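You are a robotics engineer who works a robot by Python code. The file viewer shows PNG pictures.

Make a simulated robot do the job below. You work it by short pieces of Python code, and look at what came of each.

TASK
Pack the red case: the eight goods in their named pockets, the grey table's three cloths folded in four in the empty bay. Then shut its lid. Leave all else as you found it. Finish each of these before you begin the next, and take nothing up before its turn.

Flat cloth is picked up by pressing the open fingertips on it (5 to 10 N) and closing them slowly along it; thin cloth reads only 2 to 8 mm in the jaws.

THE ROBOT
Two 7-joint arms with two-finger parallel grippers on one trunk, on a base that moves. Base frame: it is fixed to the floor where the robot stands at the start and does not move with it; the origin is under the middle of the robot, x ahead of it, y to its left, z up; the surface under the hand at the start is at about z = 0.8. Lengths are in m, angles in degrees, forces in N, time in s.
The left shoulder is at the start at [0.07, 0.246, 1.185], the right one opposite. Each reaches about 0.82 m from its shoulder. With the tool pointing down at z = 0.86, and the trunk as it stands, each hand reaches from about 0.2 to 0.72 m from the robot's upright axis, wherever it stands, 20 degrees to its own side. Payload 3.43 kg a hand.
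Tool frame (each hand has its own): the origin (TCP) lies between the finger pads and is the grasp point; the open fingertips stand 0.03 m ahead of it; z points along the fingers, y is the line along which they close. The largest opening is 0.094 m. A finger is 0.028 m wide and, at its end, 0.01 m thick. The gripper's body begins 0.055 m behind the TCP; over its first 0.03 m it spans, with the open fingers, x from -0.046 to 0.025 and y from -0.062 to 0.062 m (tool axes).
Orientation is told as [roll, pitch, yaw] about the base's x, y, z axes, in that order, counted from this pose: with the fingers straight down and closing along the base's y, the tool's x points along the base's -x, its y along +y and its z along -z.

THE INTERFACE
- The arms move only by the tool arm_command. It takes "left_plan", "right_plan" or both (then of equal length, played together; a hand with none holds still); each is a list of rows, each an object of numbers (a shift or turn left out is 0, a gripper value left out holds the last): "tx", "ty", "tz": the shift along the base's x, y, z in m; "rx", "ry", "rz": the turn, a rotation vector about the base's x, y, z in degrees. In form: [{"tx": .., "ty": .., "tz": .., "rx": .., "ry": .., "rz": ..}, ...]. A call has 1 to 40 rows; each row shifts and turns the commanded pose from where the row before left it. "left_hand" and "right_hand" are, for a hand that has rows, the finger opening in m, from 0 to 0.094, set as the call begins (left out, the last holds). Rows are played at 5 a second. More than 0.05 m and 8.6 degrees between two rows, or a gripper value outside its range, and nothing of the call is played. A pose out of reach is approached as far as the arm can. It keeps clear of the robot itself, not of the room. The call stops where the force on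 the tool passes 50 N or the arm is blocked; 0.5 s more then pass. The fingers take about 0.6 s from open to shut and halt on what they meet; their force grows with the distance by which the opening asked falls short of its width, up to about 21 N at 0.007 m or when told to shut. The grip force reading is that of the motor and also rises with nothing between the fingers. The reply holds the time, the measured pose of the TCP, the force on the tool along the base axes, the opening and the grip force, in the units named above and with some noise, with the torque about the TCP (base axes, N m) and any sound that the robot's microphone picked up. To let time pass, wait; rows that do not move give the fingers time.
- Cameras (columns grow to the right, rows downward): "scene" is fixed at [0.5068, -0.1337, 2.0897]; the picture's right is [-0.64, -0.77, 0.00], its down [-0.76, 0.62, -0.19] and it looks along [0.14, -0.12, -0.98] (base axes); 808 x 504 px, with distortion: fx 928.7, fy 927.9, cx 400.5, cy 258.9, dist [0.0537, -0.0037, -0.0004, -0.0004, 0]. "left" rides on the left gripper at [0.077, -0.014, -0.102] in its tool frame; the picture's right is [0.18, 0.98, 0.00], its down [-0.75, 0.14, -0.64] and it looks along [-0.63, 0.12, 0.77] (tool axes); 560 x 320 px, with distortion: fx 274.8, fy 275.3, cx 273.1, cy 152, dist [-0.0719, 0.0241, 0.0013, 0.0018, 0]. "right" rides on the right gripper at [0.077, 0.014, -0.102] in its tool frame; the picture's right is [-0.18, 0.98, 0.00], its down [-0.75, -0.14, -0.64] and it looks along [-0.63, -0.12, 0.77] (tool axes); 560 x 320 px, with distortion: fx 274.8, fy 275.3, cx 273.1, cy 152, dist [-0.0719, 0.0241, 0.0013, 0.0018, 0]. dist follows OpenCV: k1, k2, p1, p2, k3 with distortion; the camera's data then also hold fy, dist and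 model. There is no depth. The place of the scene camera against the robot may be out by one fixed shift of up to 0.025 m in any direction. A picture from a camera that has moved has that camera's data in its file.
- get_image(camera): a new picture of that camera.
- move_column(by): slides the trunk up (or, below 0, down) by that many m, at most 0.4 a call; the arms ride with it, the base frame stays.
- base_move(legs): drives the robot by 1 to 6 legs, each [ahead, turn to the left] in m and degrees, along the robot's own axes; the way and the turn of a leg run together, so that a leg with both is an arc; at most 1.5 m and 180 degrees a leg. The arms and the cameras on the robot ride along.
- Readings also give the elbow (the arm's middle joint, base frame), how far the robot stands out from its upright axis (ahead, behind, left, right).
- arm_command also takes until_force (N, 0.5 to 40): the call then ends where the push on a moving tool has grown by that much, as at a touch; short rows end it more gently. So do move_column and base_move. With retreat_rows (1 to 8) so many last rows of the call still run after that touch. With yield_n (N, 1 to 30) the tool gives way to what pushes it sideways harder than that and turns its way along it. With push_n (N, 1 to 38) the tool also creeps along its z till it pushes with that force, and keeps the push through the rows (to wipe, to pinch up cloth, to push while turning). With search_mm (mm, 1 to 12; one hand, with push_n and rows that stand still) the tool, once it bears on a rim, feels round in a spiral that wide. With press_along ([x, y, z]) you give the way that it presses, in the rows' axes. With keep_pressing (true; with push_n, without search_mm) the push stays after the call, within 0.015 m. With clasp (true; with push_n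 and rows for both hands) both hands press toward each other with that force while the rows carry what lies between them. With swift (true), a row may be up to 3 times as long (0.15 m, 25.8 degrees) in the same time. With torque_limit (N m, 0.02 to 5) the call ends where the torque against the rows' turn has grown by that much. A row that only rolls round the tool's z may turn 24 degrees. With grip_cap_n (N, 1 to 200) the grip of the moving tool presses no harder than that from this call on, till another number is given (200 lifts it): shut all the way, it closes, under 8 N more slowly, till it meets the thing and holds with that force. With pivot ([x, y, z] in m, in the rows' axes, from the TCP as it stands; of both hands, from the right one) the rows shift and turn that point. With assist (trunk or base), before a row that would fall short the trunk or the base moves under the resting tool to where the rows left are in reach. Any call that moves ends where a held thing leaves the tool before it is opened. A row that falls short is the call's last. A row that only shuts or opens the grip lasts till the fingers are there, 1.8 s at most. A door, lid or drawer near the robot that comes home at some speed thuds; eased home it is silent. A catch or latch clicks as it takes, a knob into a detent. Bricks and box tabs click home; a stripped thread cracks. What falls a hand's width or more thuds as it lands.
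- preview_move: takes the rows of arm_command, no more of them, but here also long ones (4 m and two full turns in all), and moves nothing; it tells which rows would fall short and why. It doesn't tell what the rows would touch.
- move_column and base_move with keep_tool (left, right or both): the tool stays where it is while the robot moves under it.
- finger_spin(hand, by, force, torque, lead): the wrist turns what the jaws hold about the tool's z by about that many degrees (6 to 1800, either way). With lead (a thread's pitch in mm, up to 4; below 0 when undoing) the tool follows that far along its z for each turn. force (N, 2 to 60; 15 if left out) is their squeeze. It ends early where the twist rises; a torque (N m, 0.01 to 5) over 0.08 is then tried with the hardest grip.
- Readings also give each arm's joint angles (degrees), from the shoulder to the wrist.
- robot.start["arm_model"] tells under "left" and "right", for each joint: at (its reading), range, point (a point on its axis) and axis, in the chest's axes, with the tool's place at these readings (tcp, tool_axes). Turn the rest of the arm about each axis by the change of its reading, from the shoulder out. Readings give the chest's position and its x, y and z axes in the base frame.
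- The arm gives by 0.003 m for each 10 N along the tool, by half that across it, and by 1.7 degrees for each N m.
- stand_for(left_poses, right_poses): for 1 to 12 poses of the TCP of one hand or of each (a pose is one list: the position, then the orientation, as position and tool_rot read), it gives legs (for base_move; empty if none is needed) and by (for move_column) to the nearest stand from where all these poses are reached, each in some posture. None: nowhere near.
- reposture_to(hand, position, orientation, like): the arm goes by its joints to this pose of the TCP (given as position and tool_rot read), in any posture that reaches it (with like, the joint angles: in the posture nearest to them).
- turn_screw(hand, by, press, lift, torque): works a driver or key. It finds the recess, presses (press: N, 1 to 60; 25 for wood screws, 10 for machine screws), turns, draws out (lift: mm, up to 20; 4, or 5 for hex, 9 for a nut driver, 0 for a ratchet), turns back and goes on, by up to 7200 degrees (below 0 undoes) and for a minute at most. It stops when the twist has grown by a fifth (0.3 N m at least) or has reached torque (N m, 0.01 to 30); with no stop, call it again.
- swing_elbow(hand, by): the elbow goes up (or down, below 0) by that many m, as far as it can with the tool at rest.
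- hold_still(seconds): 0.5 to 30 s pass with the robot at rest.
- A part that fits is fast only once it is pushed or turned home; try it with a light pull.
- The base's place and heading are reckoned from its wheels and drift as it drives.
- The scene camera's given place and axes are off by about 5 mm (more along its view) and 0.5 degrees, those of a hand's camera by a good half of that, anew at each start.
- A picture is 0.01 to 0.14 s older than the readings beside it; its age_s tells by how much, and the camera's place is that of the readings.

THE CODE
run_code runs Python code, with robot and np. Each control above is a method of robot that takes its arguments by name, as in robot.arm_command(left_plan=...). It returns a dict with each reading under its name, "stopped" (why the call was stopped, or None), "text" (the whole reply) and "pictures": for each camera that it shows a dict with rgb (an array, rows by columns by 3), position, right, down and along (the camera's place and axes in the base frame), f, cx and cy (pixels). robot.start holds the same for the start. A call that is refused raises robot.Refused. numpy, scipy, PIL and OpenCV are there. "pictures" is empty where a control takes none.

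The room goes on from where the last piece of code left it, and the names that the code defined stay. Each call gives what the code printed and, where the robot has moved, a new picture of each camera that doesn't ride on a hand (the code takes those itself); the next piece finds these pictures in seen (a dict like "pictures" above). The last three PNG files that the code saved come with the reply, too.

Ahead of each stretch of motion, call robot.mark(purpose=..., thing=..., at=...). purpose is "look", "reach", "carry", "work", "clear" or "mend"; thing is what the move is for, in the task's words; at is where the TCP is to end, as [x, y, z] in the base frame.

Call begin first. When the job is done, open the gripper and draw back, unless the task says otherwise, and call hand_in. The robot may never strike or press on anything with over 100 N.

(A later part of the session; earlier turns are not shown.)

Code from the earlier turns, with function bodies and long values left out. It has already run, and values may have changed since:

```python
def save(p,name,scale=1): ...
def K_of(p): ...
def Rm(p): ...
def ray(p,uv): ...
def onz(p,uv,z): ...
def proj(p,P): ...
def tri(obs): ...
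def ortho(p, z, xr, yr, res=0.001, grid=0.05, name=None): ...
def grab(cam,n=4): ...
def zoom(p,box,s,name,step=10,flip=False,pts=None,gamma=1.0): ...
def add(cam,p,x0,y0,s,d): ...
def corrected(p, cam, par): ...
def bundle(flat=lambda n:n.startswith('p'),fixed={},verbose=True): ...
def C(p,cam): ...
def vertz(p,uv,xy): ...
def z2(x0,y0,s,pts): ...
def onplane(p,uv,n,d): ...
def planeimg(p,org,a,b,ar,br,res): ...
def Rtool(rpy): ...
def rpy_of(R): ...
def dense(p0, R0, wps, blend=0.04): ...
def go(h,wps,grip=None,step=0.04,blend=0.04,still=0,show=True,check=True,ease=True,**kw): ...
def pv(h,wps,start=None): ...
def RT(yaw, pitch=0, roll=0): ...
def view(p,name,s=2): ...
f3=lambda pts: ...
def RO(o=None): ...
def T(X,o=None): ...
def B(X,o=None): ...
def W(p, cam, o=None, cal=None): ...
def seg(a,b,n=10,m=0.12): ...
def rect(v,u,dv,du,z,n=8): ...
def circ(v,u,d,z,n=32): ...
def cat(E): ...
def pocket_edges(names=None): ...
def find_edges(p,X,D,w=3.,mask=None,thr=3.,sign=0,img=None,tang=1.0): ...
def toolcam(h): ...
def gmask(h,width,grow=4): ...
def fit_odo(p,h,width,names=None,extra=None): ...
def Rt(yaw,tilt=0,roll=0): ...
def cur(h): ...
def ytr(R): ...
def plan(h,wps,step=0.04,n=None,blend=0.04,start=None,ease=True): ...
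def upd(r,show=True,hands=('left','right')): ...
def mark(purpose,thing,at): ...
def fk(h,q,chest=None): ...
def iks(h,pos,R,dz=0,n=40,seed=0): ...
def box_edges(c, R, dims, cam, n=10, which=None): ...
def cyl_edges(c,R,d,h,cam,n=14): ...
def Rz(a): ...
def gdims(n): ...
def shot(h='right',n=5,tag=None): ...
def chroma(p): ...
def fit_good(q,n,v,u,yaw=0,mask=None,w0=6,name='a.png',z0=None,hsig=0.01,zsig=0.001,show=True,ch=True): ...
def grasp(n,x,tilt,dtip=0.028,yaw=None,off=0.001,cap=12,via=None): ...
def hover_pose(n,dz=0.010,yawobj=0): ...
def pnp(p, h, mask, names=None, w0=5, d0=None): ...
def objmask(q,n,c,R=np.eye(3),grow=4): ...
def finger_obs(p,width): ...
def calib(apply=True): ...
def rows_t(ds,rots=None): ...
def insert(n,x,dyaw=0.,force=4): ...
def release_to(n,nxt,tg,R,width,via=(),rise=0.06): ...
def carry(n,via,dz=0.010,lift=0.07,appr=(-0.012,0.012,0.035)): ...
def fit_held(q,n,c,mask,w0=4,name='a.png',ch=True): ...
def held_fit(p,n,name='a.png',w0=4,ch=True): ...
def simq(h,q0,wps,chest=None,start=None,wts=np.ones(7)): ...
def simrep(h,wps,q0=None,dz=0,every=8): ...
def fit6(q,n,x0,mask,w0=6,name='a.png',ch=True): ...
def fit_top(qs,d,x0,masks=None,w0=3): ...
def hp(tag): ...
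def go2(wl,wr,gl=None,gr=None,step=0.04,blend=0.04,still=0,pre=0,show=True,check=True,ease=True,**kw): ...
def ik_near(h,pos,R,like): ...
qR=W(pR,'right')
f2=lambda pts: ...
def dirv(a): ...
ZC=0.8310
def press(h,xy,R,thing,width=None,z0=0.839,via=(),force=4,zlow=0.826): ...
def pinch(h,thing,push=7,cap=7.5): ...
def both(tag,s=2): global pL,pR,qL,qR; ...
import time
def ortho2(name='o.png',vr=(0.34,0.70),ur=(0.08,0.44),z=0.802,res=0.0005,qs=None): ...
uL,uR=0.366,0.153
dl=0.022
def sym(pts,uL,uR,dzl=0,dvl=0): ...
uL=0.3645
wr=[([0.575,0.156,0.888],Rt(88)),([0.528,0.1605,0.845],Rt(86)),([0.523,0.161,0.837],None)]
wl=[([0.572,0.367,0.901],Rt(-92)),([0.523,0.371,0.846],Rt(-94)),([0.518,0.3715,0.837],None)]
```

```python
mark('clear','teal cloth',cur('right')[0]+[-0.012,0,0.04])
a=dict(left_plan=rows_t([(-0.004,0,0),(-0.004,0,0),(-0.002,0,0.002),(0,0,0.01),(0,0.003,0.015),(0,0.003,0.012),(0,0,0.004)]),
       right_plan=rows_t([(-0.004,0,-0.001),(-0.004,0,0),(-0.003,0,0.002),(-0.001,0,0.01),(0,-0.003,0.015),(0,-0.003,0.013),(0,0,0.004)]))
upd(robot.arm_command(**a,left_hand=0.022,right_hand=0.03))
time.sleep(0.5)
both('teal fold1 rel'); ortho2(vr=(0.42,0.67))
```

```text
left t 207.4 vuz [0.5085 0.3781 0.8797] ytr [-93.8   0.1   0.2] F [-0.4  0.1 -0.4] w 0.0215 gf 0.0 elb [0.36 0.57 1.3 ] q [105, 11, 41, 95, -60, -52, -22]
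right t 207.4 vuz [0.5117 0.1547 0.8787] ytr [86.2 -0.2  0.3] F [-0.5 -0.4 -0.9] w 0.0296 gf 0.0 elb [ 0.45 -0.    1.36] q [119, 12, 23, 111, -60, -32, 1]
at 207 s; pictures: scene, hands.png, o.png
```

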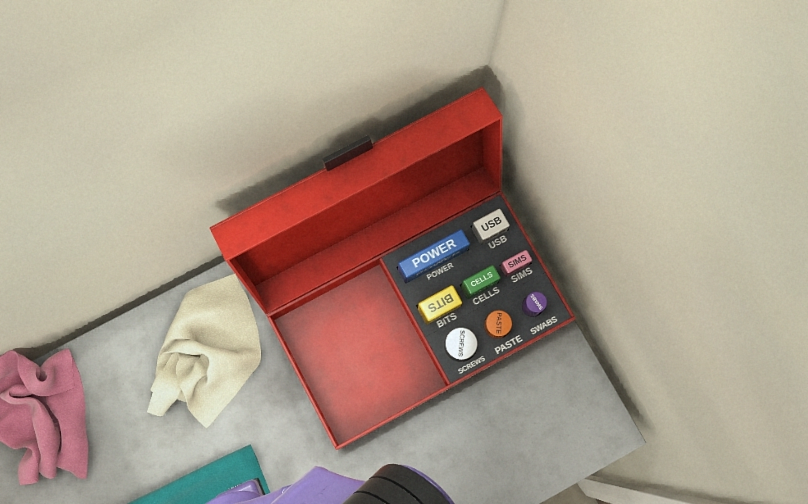

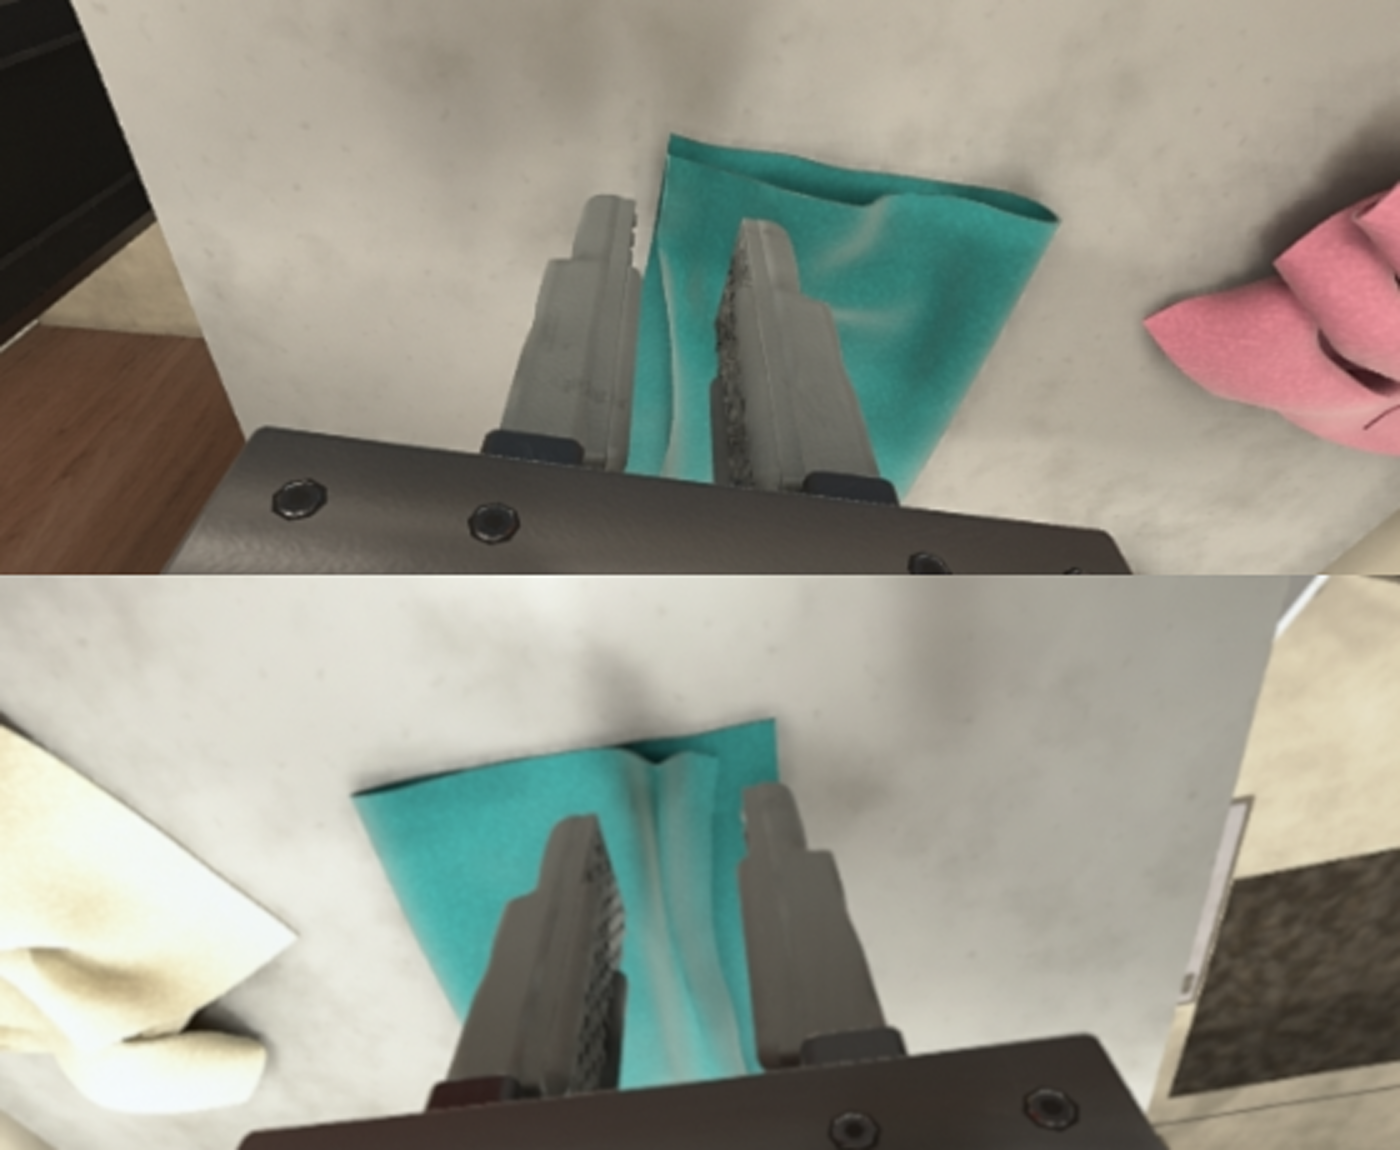

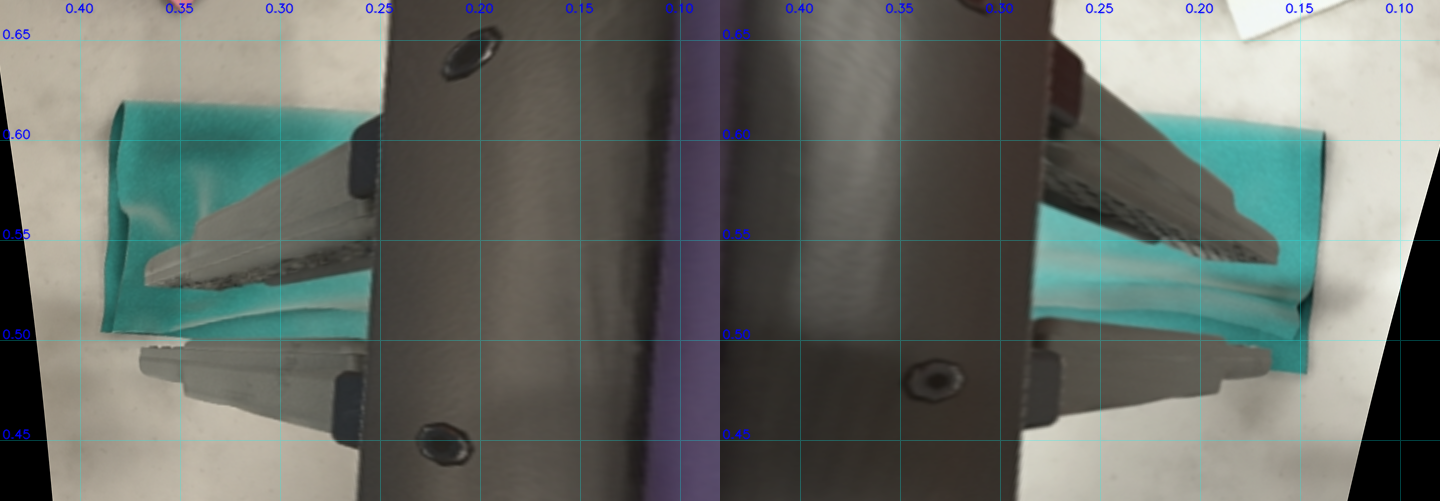

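```python
tr=np.array([0.547,0.161,0.862])
mark('reach','teal cloth',[0.547,0.161,ZC])
go2([([0.52,0.42,0.95],Rt(-90))],[([0.53,0.158,0.885],Rt(40)),(tr,Rt(-4))],gr=0.028,step=0.04)
both('teal end'); ortho2(vr=(0.45,0.65),ur=(0.10,0.30),res=0.0003,qs=[qR])
```

```text
left t 210.9 vuz [0.5203 0.4194 0.9504] ytr [-90.1  -0.2  -0.4] F [-0.9 -0.3 -0.3] w 0.0215 gf 0.1 elb [0.33 0.6  1.34] q [115, 19, 42, 99, -51, -60, -25]
right t 210.9 vuz [0.5473 0.1612 0.8623] ytr [-4.  -0.2 -0.4] F [-1.8  0.3 -0.1] w 0.0296 gf 0.1 elb [0.45 0.07 1.36] q [118, -2, 13, 101, -25, -24, 60]
at 211 s; pictures: scene, hands.png, o.png
```

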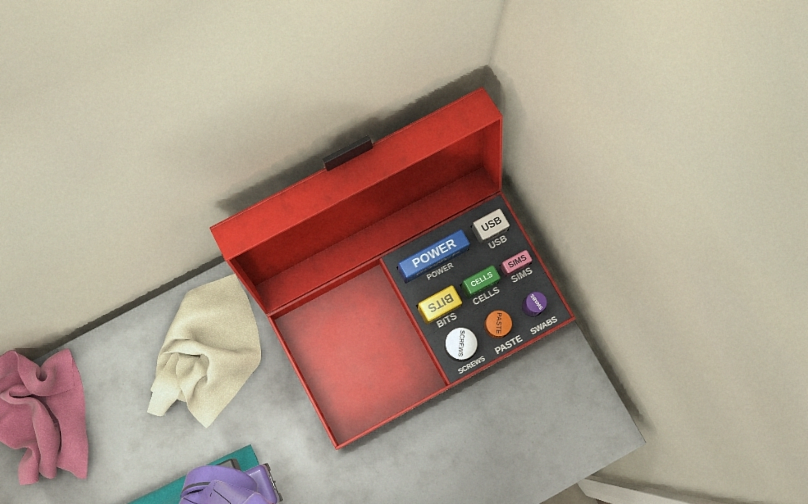

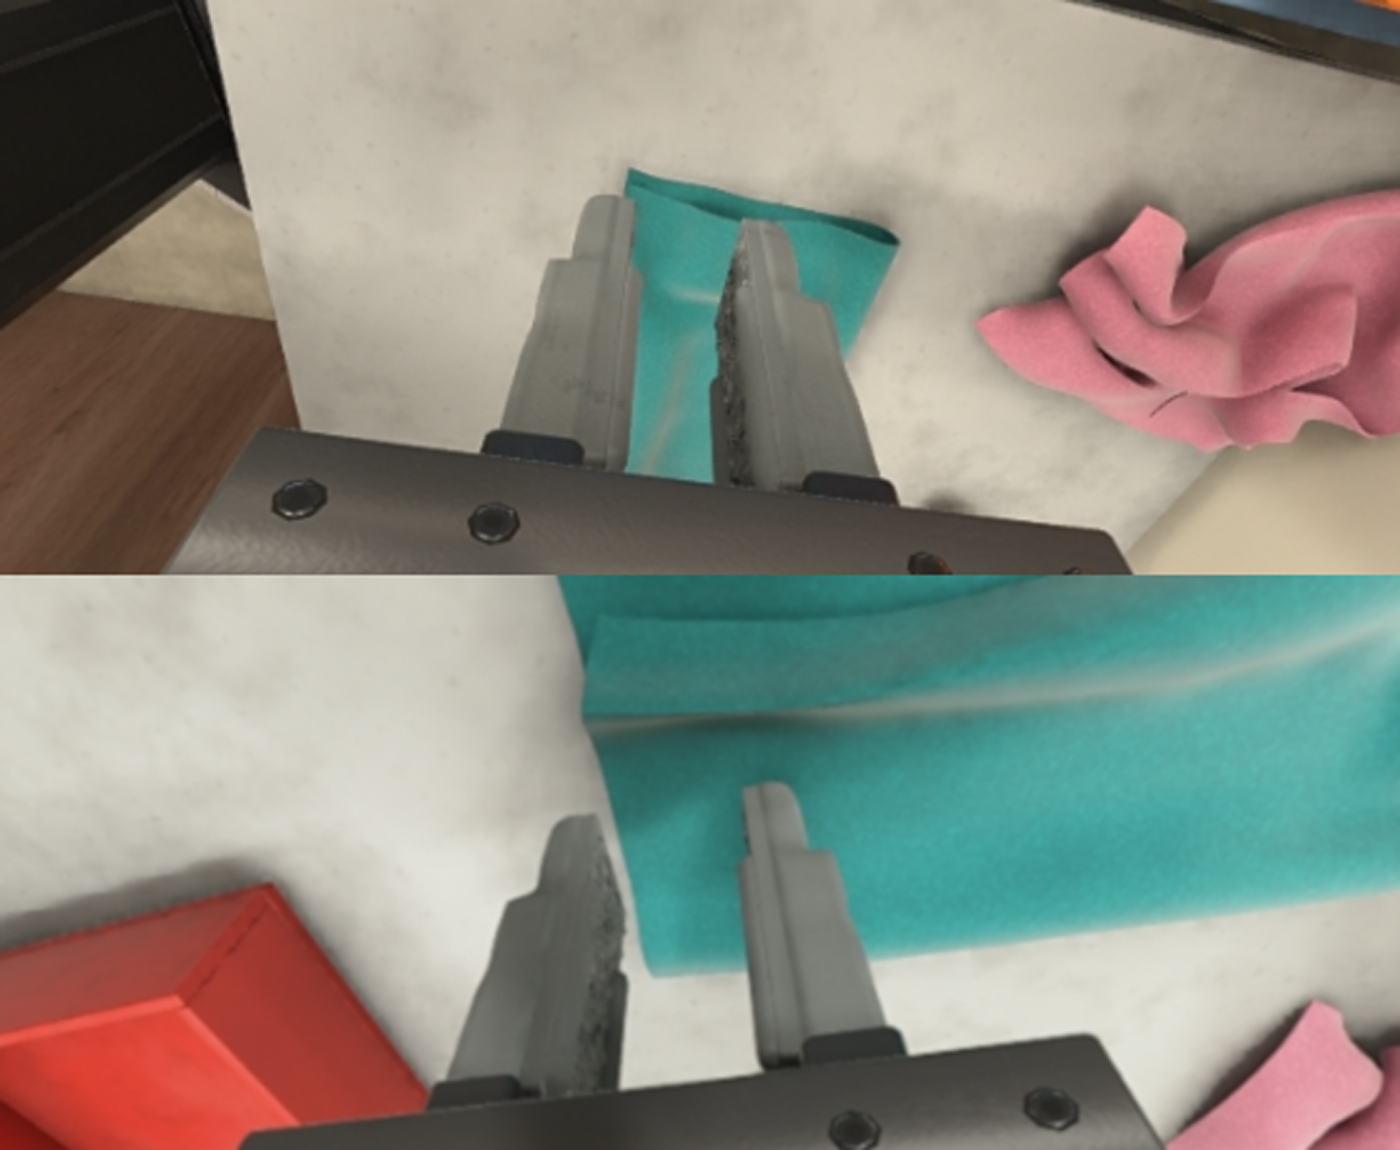

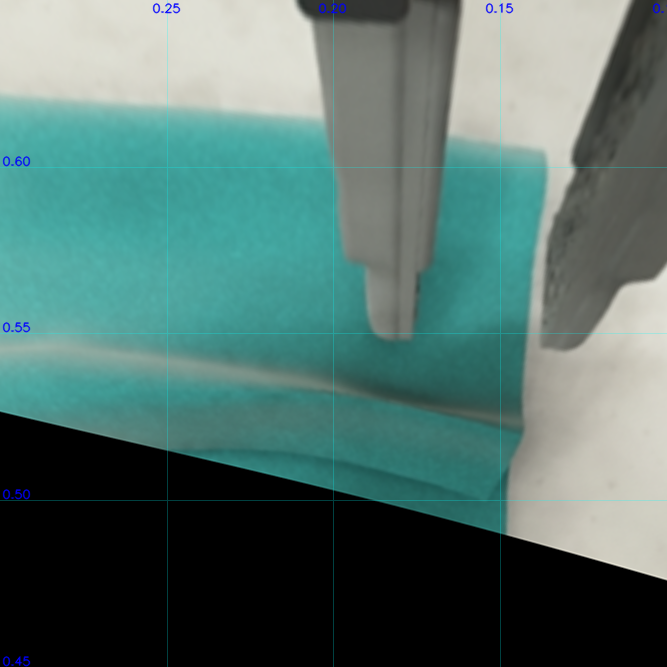

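```python
press('right',(0.549,0.1635),Rt(-4),'teal cloth',z0=0.840)
pinch('right','teal cloth',push=8)
p0=cur('right')[0]
go('right',[(p0+[0,0.02,0.045],None)],step=0.015,grip=0.0,grip_cap_n=200)
both('teal end lifted')
```

```text
right touch [0.5486 0.1629 0.8323] [-1.1, 0.1, 1.1]
right t 214.8 vuz [0.5486 0.1629 0.8318] ytr [-4.1  0.1 -0.1] F [-1.5 -0.5  7.4] w 0.027 gf 0.5 elb [0.45 0.07 1.33] q [113, -4, 12, 97, -26, -22, 59]
right t 218.0 vuz [0.5489 0.1636 0.8319] ytr [-4.3  0.2  0.1] F [-1.9 -0.7  7.7] w 0.0019 gf 9.0 elb [0.45 0.07 1.33] q [113, -4, 12, 97, -26, -21, 59]
right t 219.7 vuz [0.5488 0.1838 0.8734] ytr [-4.3  0.2  0.1] F [-1.1 -1.1 -1.4] w 0.0019 gf 20.6 elb [0.44 0.08 1.36] q [120, -4, 15, 100, -22, -26, 61]
at 220 s; pictures: scene, hands.png
```

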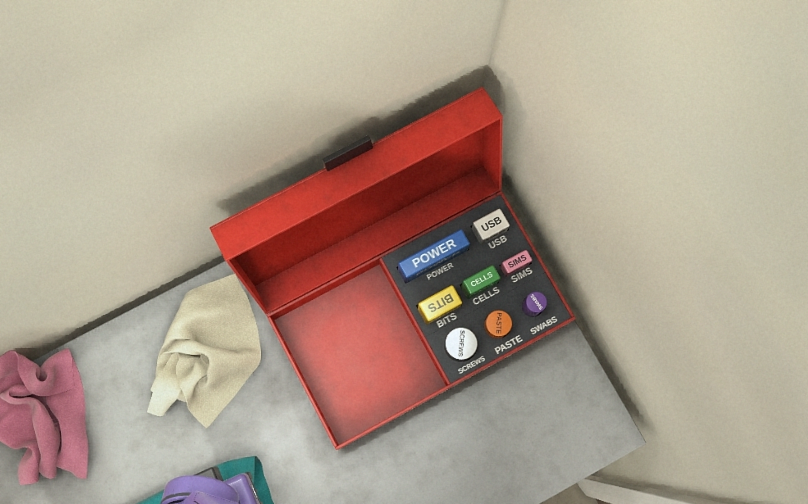

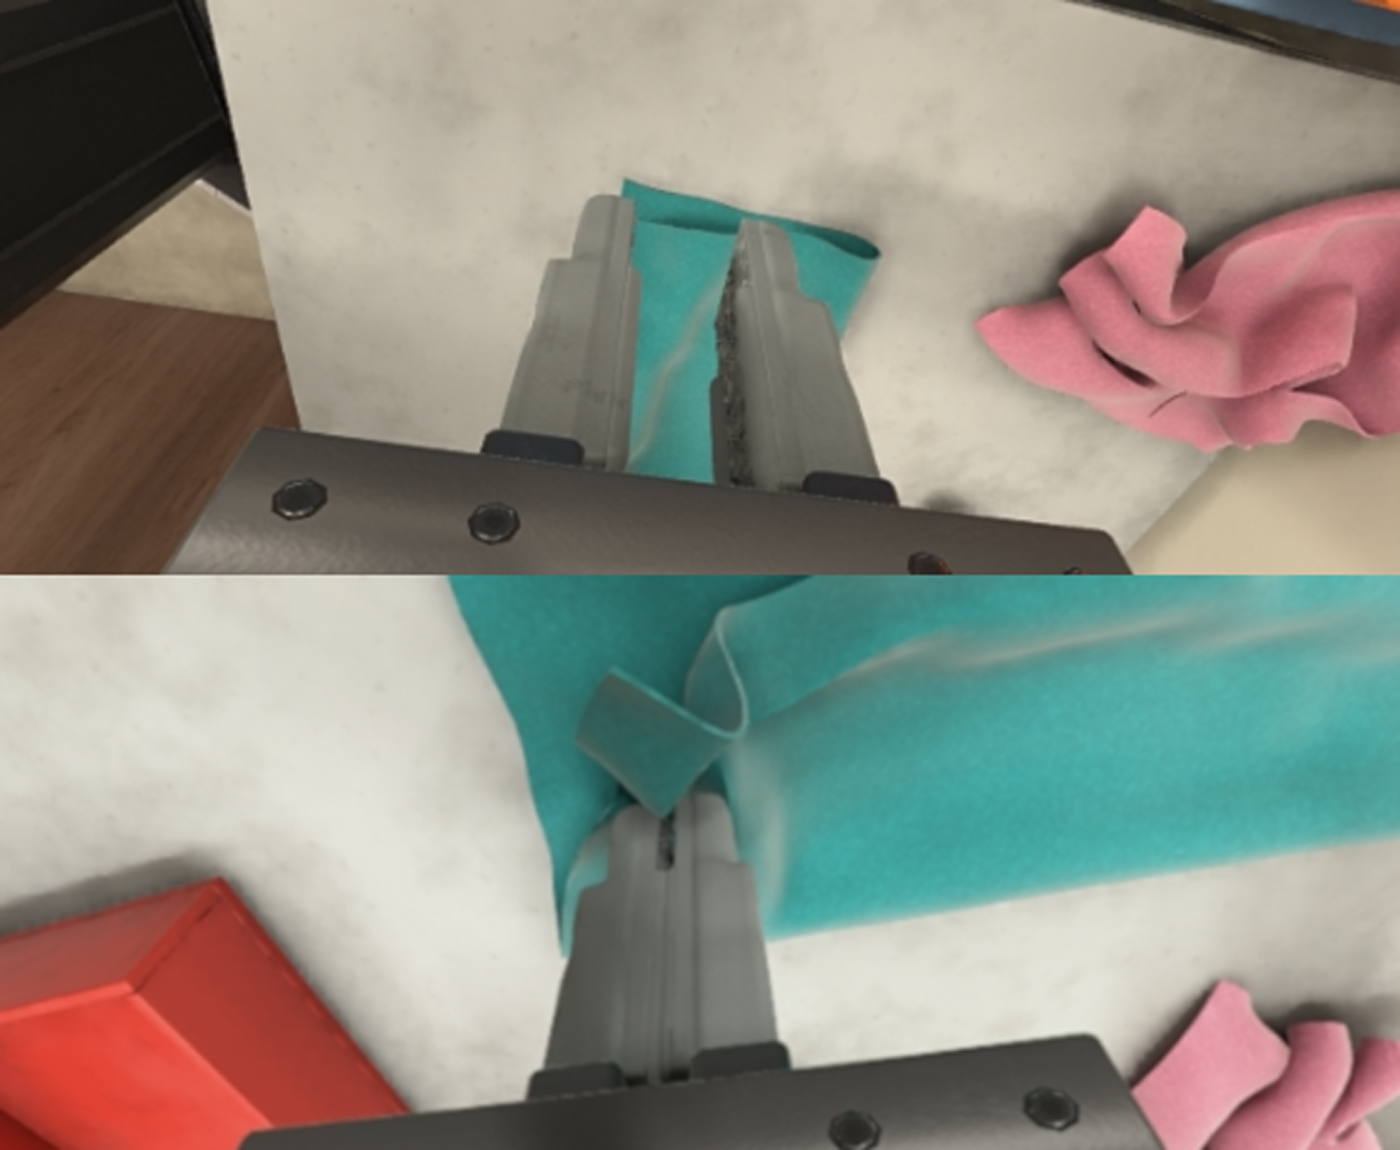

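```python
mark('mend','teal cloth',[0.549,0.166,0.836])
go('right',[([0.549,0.172,0.845],None),([0.549,0.168,0.8355],None)],step=0.012,blend=0.008,show=False)
upd(robot.arm_command(right_plan=rows_t([(0,-0.004,-0.001),(0,-0.004,0),(0,-0.003,0.002),(0,-0.001,0.012),(0,-0.006,0.025),(0,-0.012,0.025),(0,-0.008,0.01)]),right_hand=0.03),hands=('right',))
time.sleep(0.5)
both('teal put back'); ortho2(vr=(0.42,0.67))
```

```text
right t 223.3 vuz [0.5478 0.1296 0.908 ] ytr [-4.2  0.2  0.1] F [-1.4 -0.5 -0.4] w 0.03 gf 0.1 elb [0.43 0.03 1.4 ] q [127, 3, 12, 109, -25, -26, 57]
at 223 s; pictures: scene, hands.png, o.png
```

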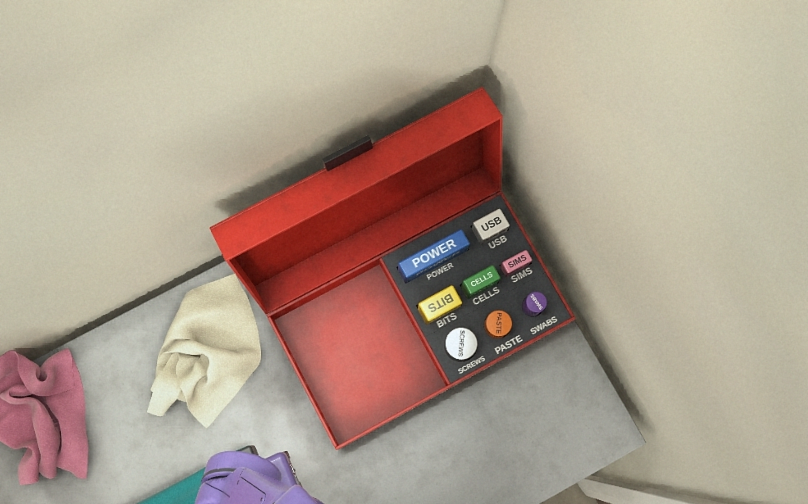

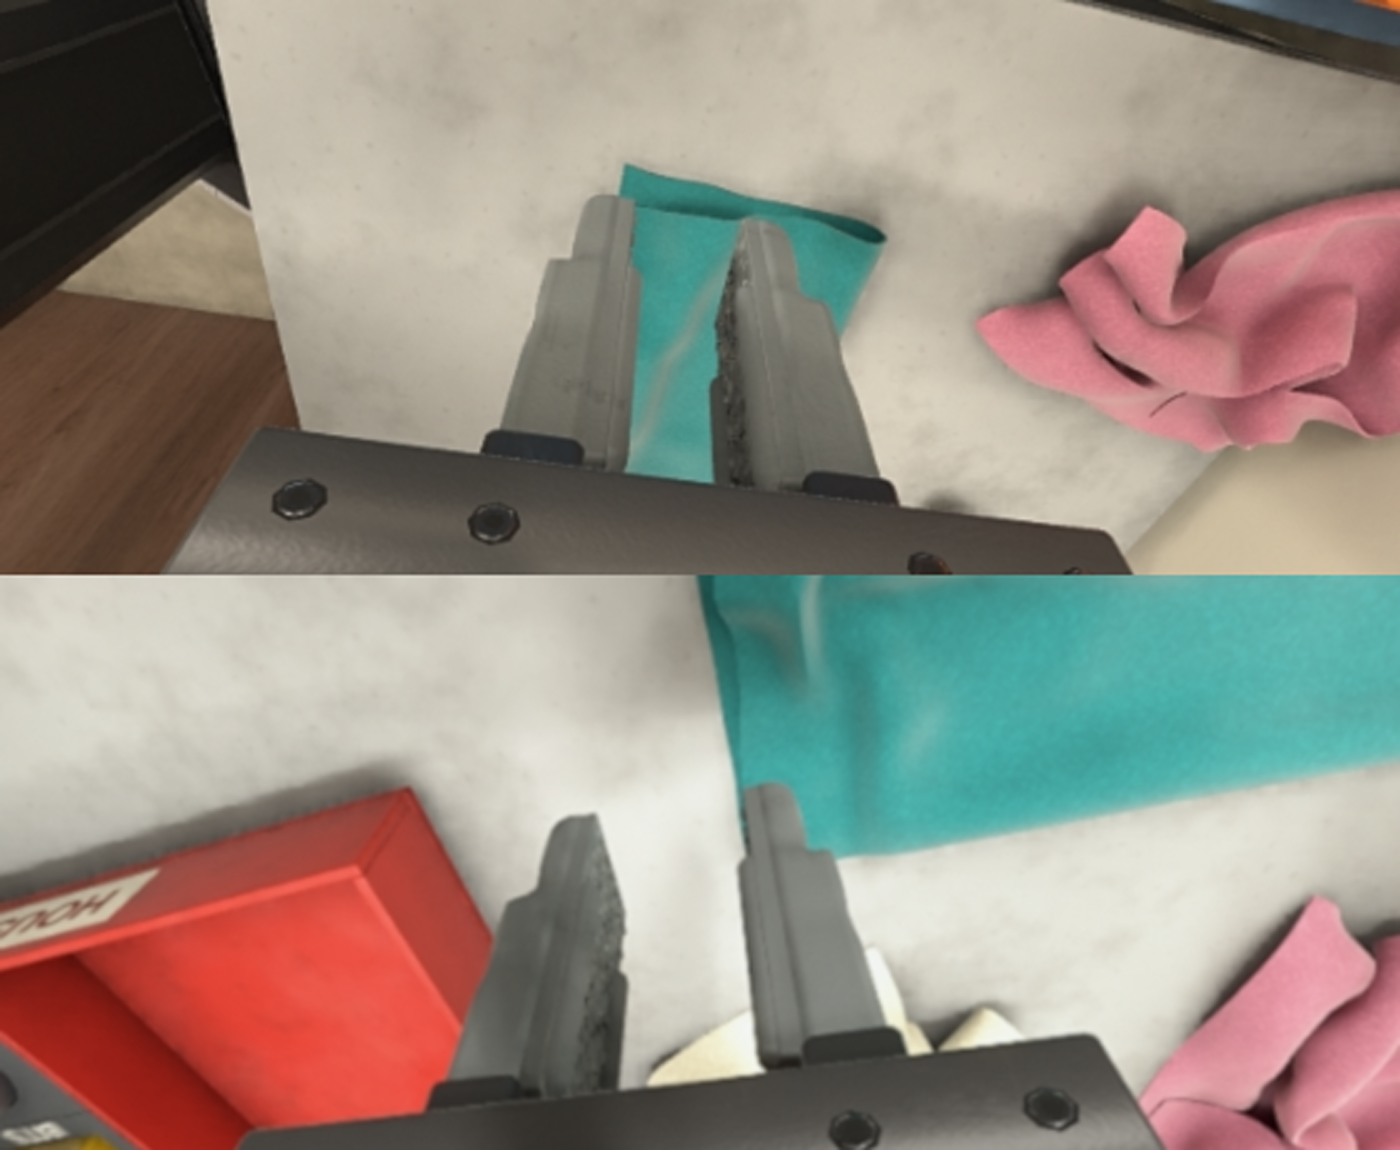

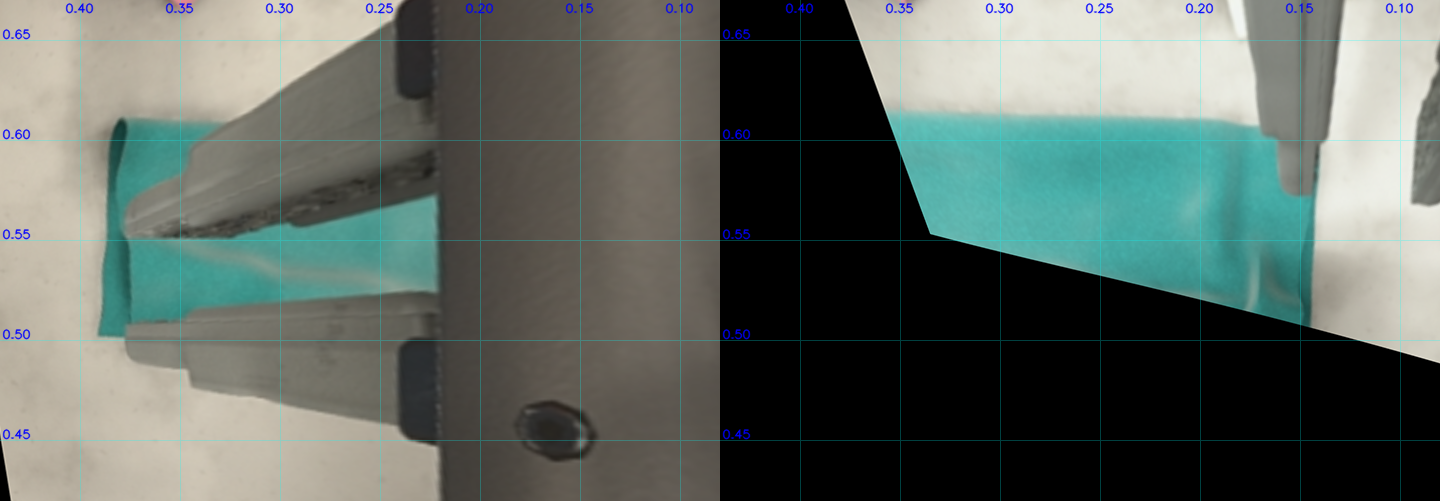

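```python
tr=np.array([0.545,0.368,0.86])
mark('reach','teal cloth',[0.552,0.365,ZC])
go2([([0.46,0.54,0.99],Rt(-90)),([0.46,0.60,1.0],Rt(-90))],[([0.545,0.32,0.89],Rt(-3,0,-1)),(tr,Rt(-2,0,-2.3))],gr=0.033,step=0.04)
both('teal left end'); ortho2(vr=(0.48,0.63),ur=(0.30,0.45),res=0.0002,qs=[qR],z=0.8025)
```

```text
left t 225.6 vuz [0.4596 0.6005 1.    ] ytr [-90.1  -0.    0. ] F [ 0.  -0.1 -0.4] w 0.0215 gf 0.0 elb [0.2  0.72 1.36] q [134, 51, 28, 112, -54, -68, -42]
right t 225.6 vuz [0.5448 0.3683 0.8603] ytr [-2.   0.2 -2.4] F [-1.3 -0.3 -0.4] w 0.0329 gf 0.2 elb [0.43 0.15 1.27] q [101, -19, 31, 64, -27, -55, 84]
at 226 s; pictures: scene, hands.png, o.png
```

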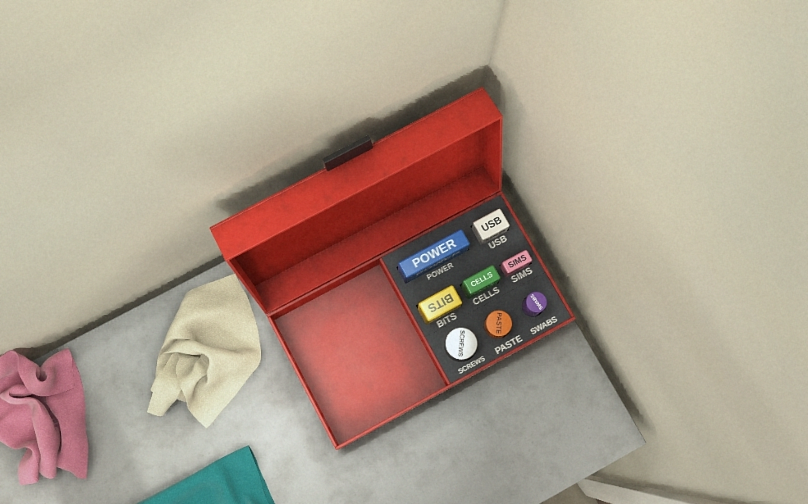

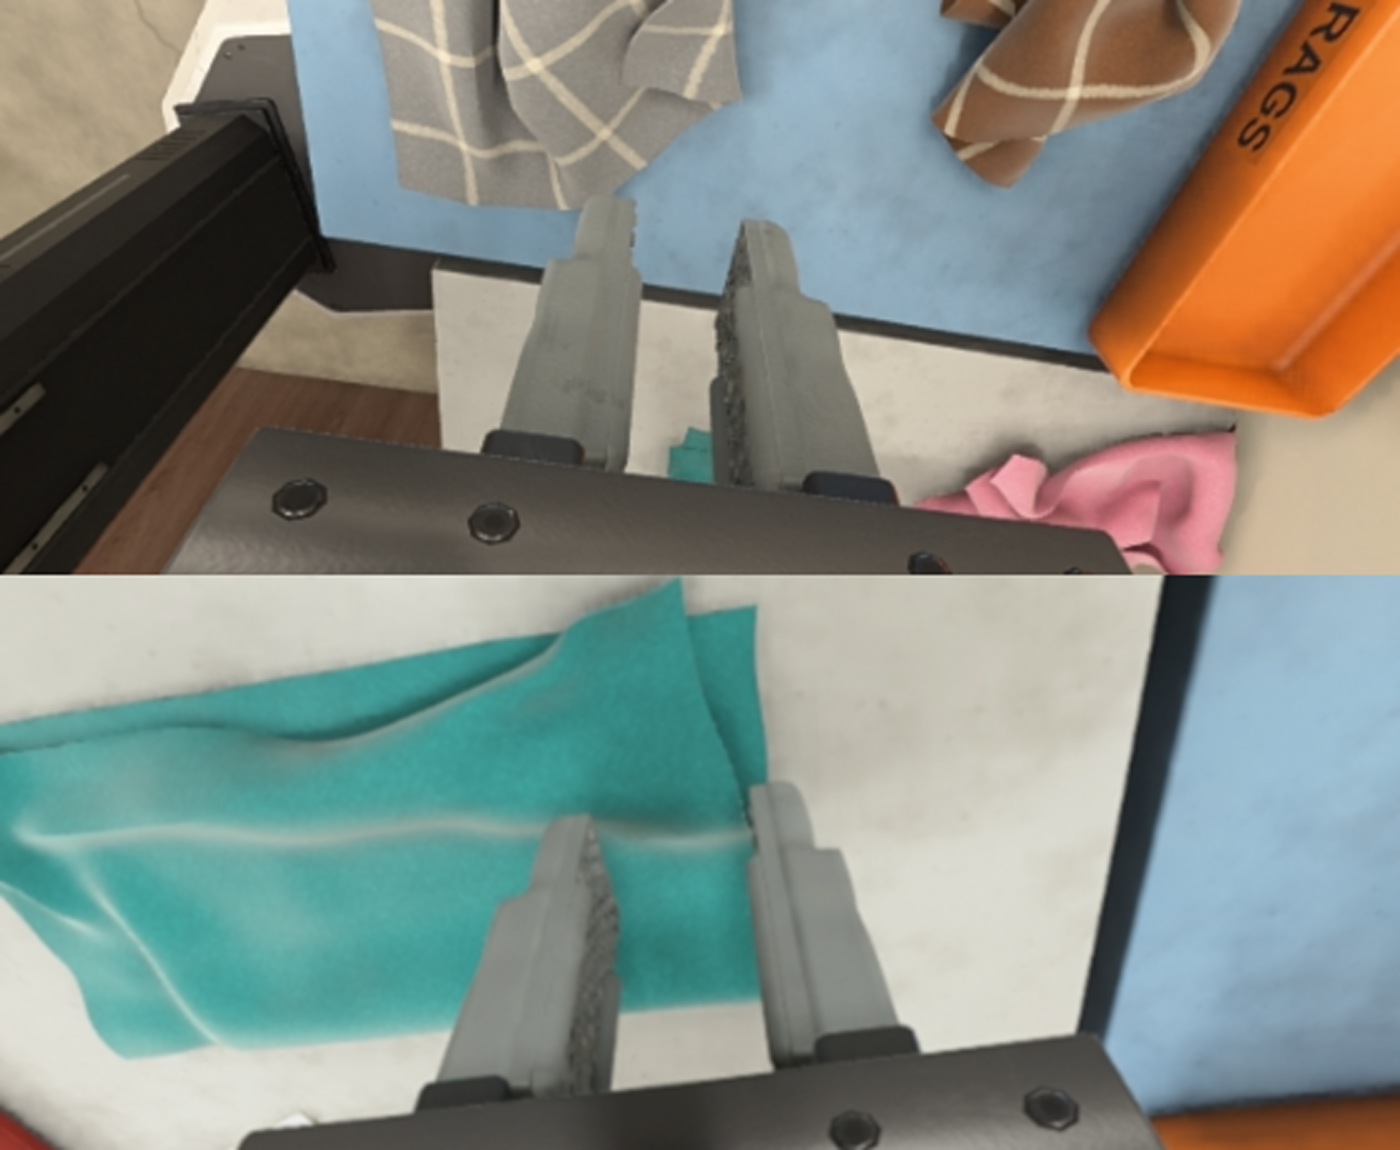

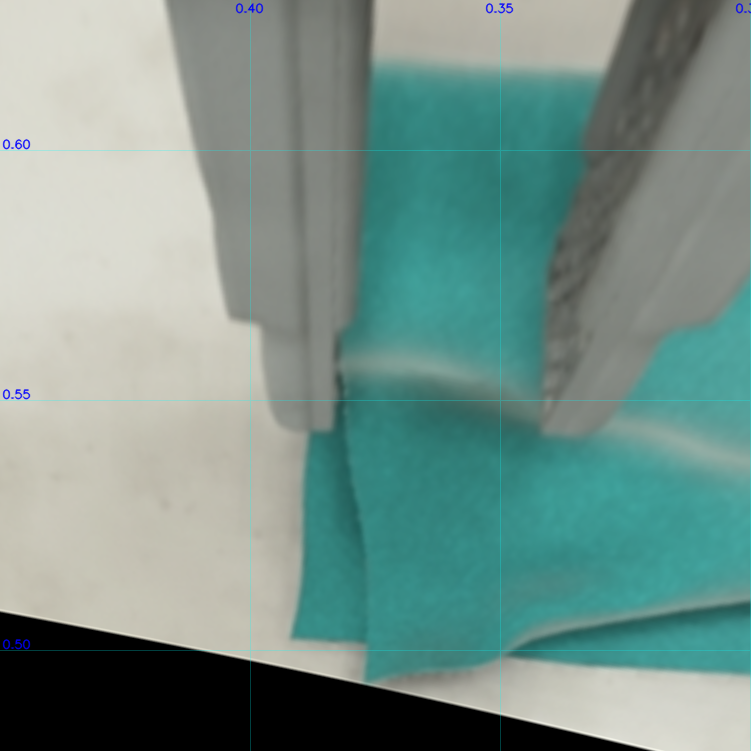

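```python
press('right',(0.548,0.3678),Rt(-2,0,-2.3),'teal cloth',z0=0.840)
pR=shot('right',tag='c'); zoom(pR,(170,30,400,200),3.5,'a.png',gamma=0.7,step=20)
def pinch2(h,thing,shift,push=8,cap=7.5,n=10):
    mark('work',thing,cur(h)[0]+shift)
    upd(robot.arm_command(**{h+'_plan':[dict(tx=0.)]*3},push_n=push),hands=(h,))
    upd(robot.arm_command(**{h+'_plan':rows_t([np.array(shift)/n]*n),h+'_hand':0.0},push_n=push,grip_cap_n=cap),hands=(h,))
pinch2('right','teal cloth',(0,-0.008,0),push=9)
pR=shot('right',tag='c'); zoom(pR,(170,30,400,200),3.5,'b.png',gamma=0.7,step=20);
```

```text
right touch [0.5488 0.3681 0.8321] [-0.4, -0.4, -0.2]
right t 229.3 vuz [0.5487 0.368  0.8317] ytr [-2.1 -0.  -1.7] F [-0.3 -0.9  9.9] w 0.0326 gf 0.0 elb [0.44 0.14 1.23] q [93, -15, 36, 59, -37, -58, 87]
right t 233.4 vuz [0.5486 0.3617 0.8315] ytr [-1.9 -0.1 -1.9] F [-1.1  1.6  8.1] w 0.0096 gf 7.9 elb [0.44 0.14 1.24] q [94, -15, 36, 61, -37, -56, 87]
at 233 s; pictures: scene, a.png, b.png
```

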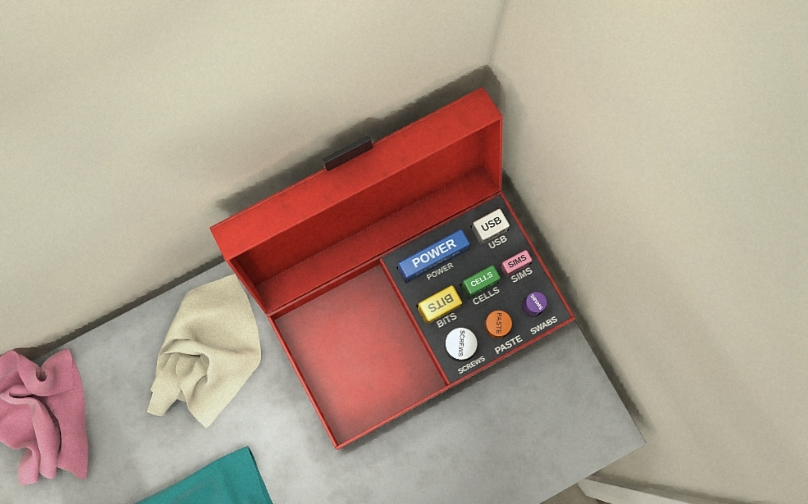

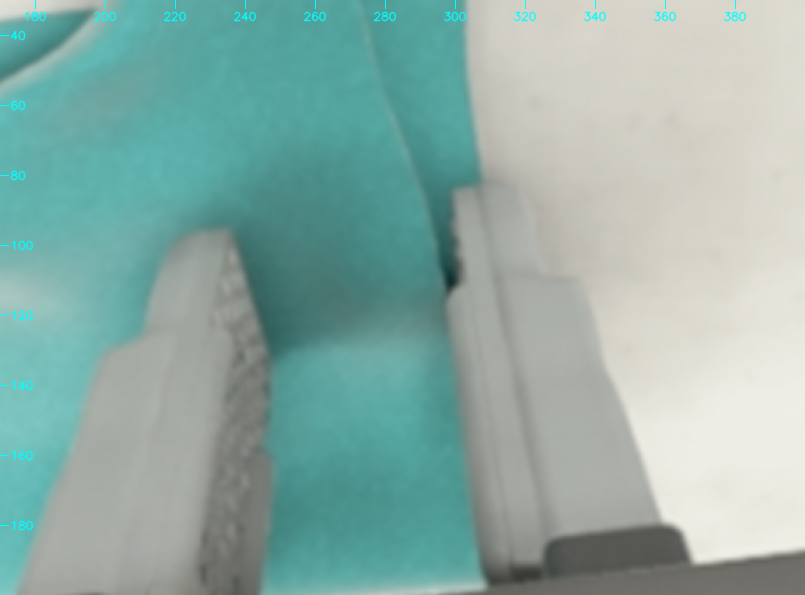

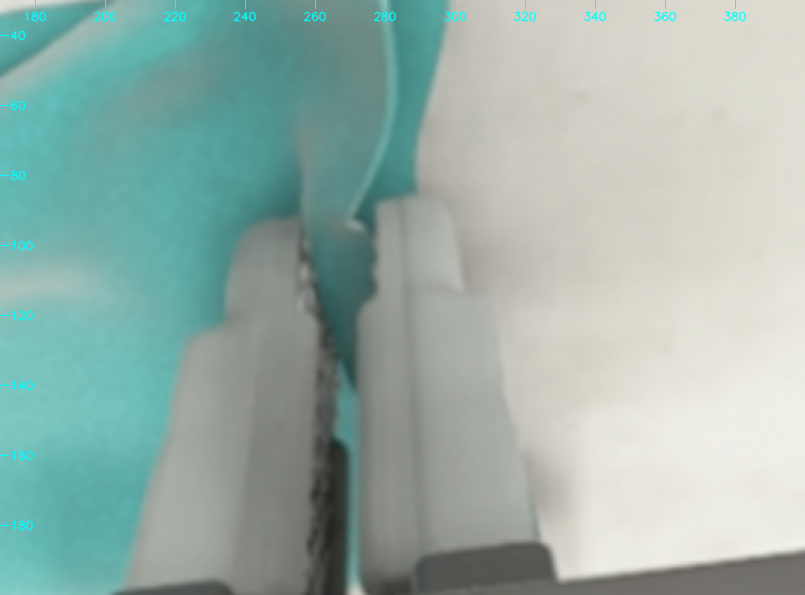

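```python
upd(robot.arm_command(right_plan=[dict(tx=0.)]*3,right_hand=0.0,push_n=6,grip_cap_n=200),hands=('right',))
p0=cur('right')[0]; mark('carry','teal cloth',p0+[0,-0.02,0.045])
go('right',[(p0+[0,-0.02,0.045],Rt(-2))],step=0.015)
both('teal end lifted2')
```

```text
right t 234.3 vuz [0.5487 0.3608 0.8315] ytr [-2.  -0.1 -1.9] F [-0.9  0.3  5.4] w 0.0078 gf 17.3 elb [0.44 0.14 1.24] q [94, -15, 35, 61, -37, -56, 87]
right t 236.1 vuz [0.5491 0.3391 0.8737] ytr [-1.9 -0.2 -0.3] F [-0.7 -0.4 -1. ] w 0.003 gf 7.1 elb [0.45 0.11 1.29] q [104, -9, 36, 74, -37, -52, 87]
at 236 s; pictures: scene, hands.png
```

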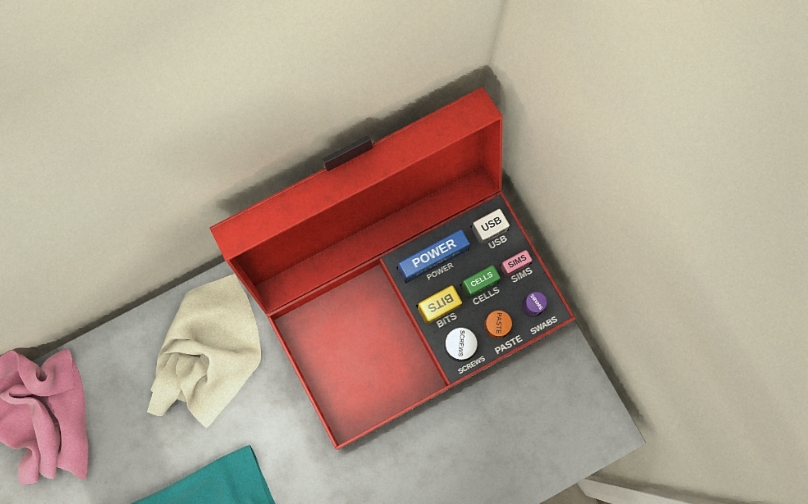

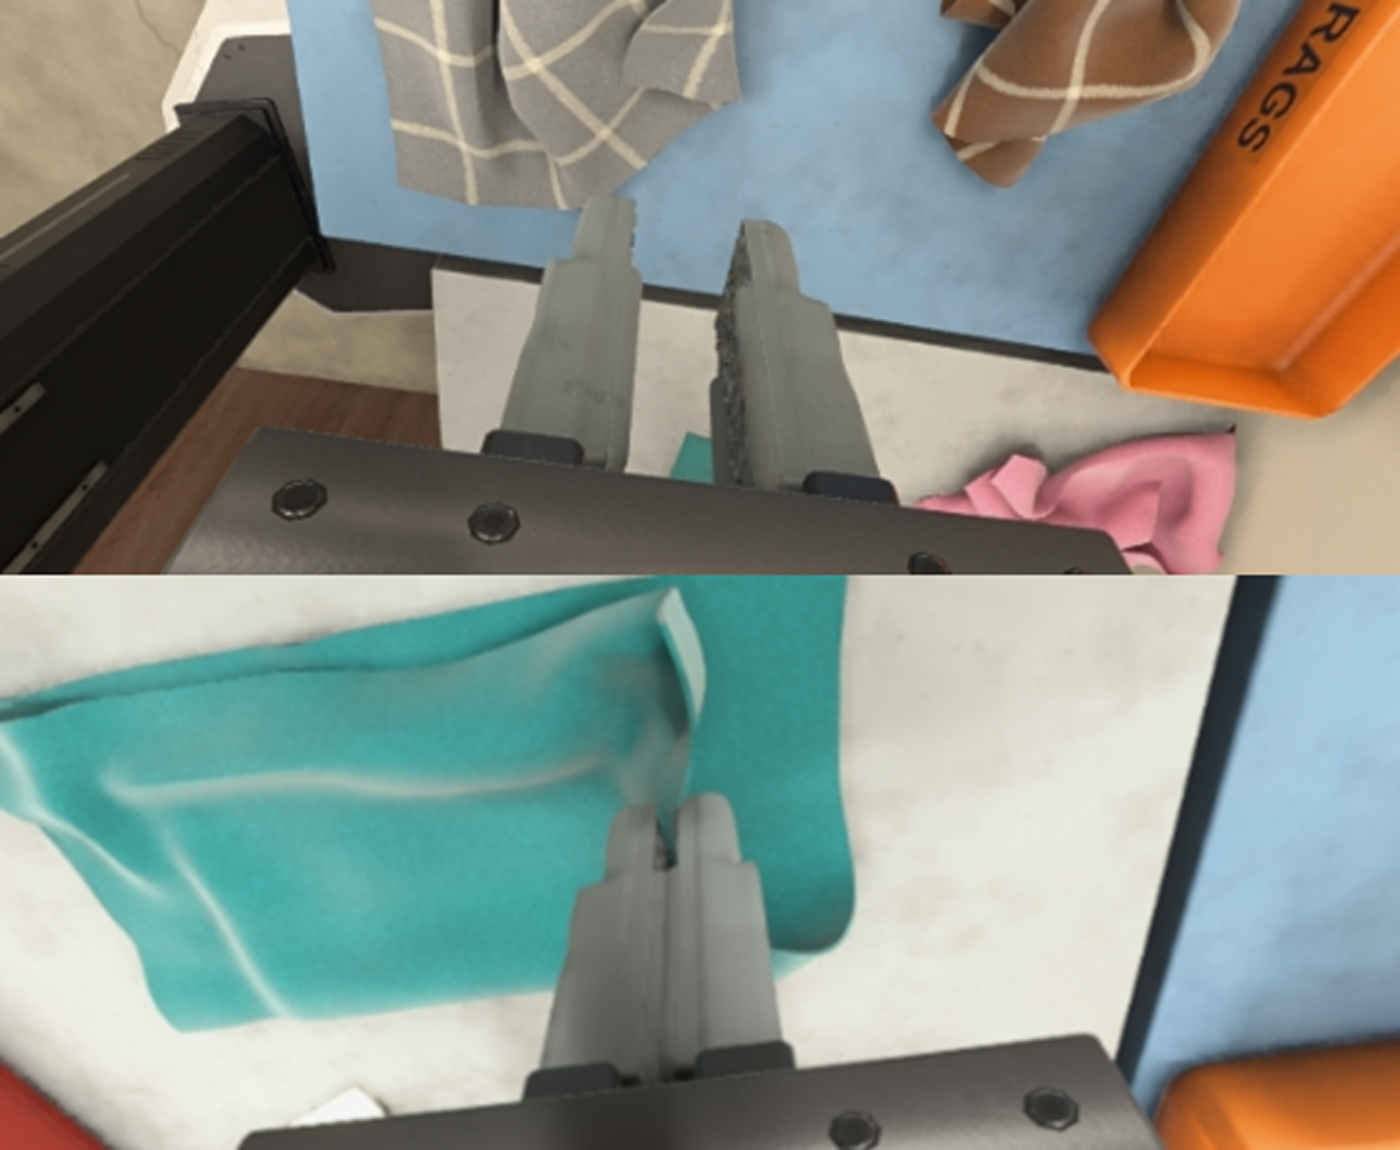

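```python
mark('mend','teal cloth',[0.549,0.351,0.8355])
go('right',[([0.549,0.348,0.845],None),([0.549,0.351,0.8355],None)],step=0.012,blend=0.008,show=False)
upd(robot.arm_command(right_plan=rows_t([(0,0.003,0),(0,0.003,0.001),(0,0.002,0.008),(0,0.001,0.012),(0,0,0.008)],[(0,0,0)]*2+[(-0.6,0,0)]*3),right_hand=0.044),hands=('right',))
time.sleep(0.5)
both('teal put back2'); ortho2(vr=(0.48,0.63),ur=(0.30,0.45),res=0.0002,qs=[qR],z=0.8025)
```

```text
right t 239.2 vuz [0.5483 0.3604 0.864 ] ytr [-1.9 -0.  -2.2] F [-1.2 -0.7 -0.2] w 0.0444 gf 0.1 elb [0.44 0.13 1.27] q [100, -14, 36, 66, -35, -57, 88]
at 239 s; pictures: scene, hands.png, o.png
```

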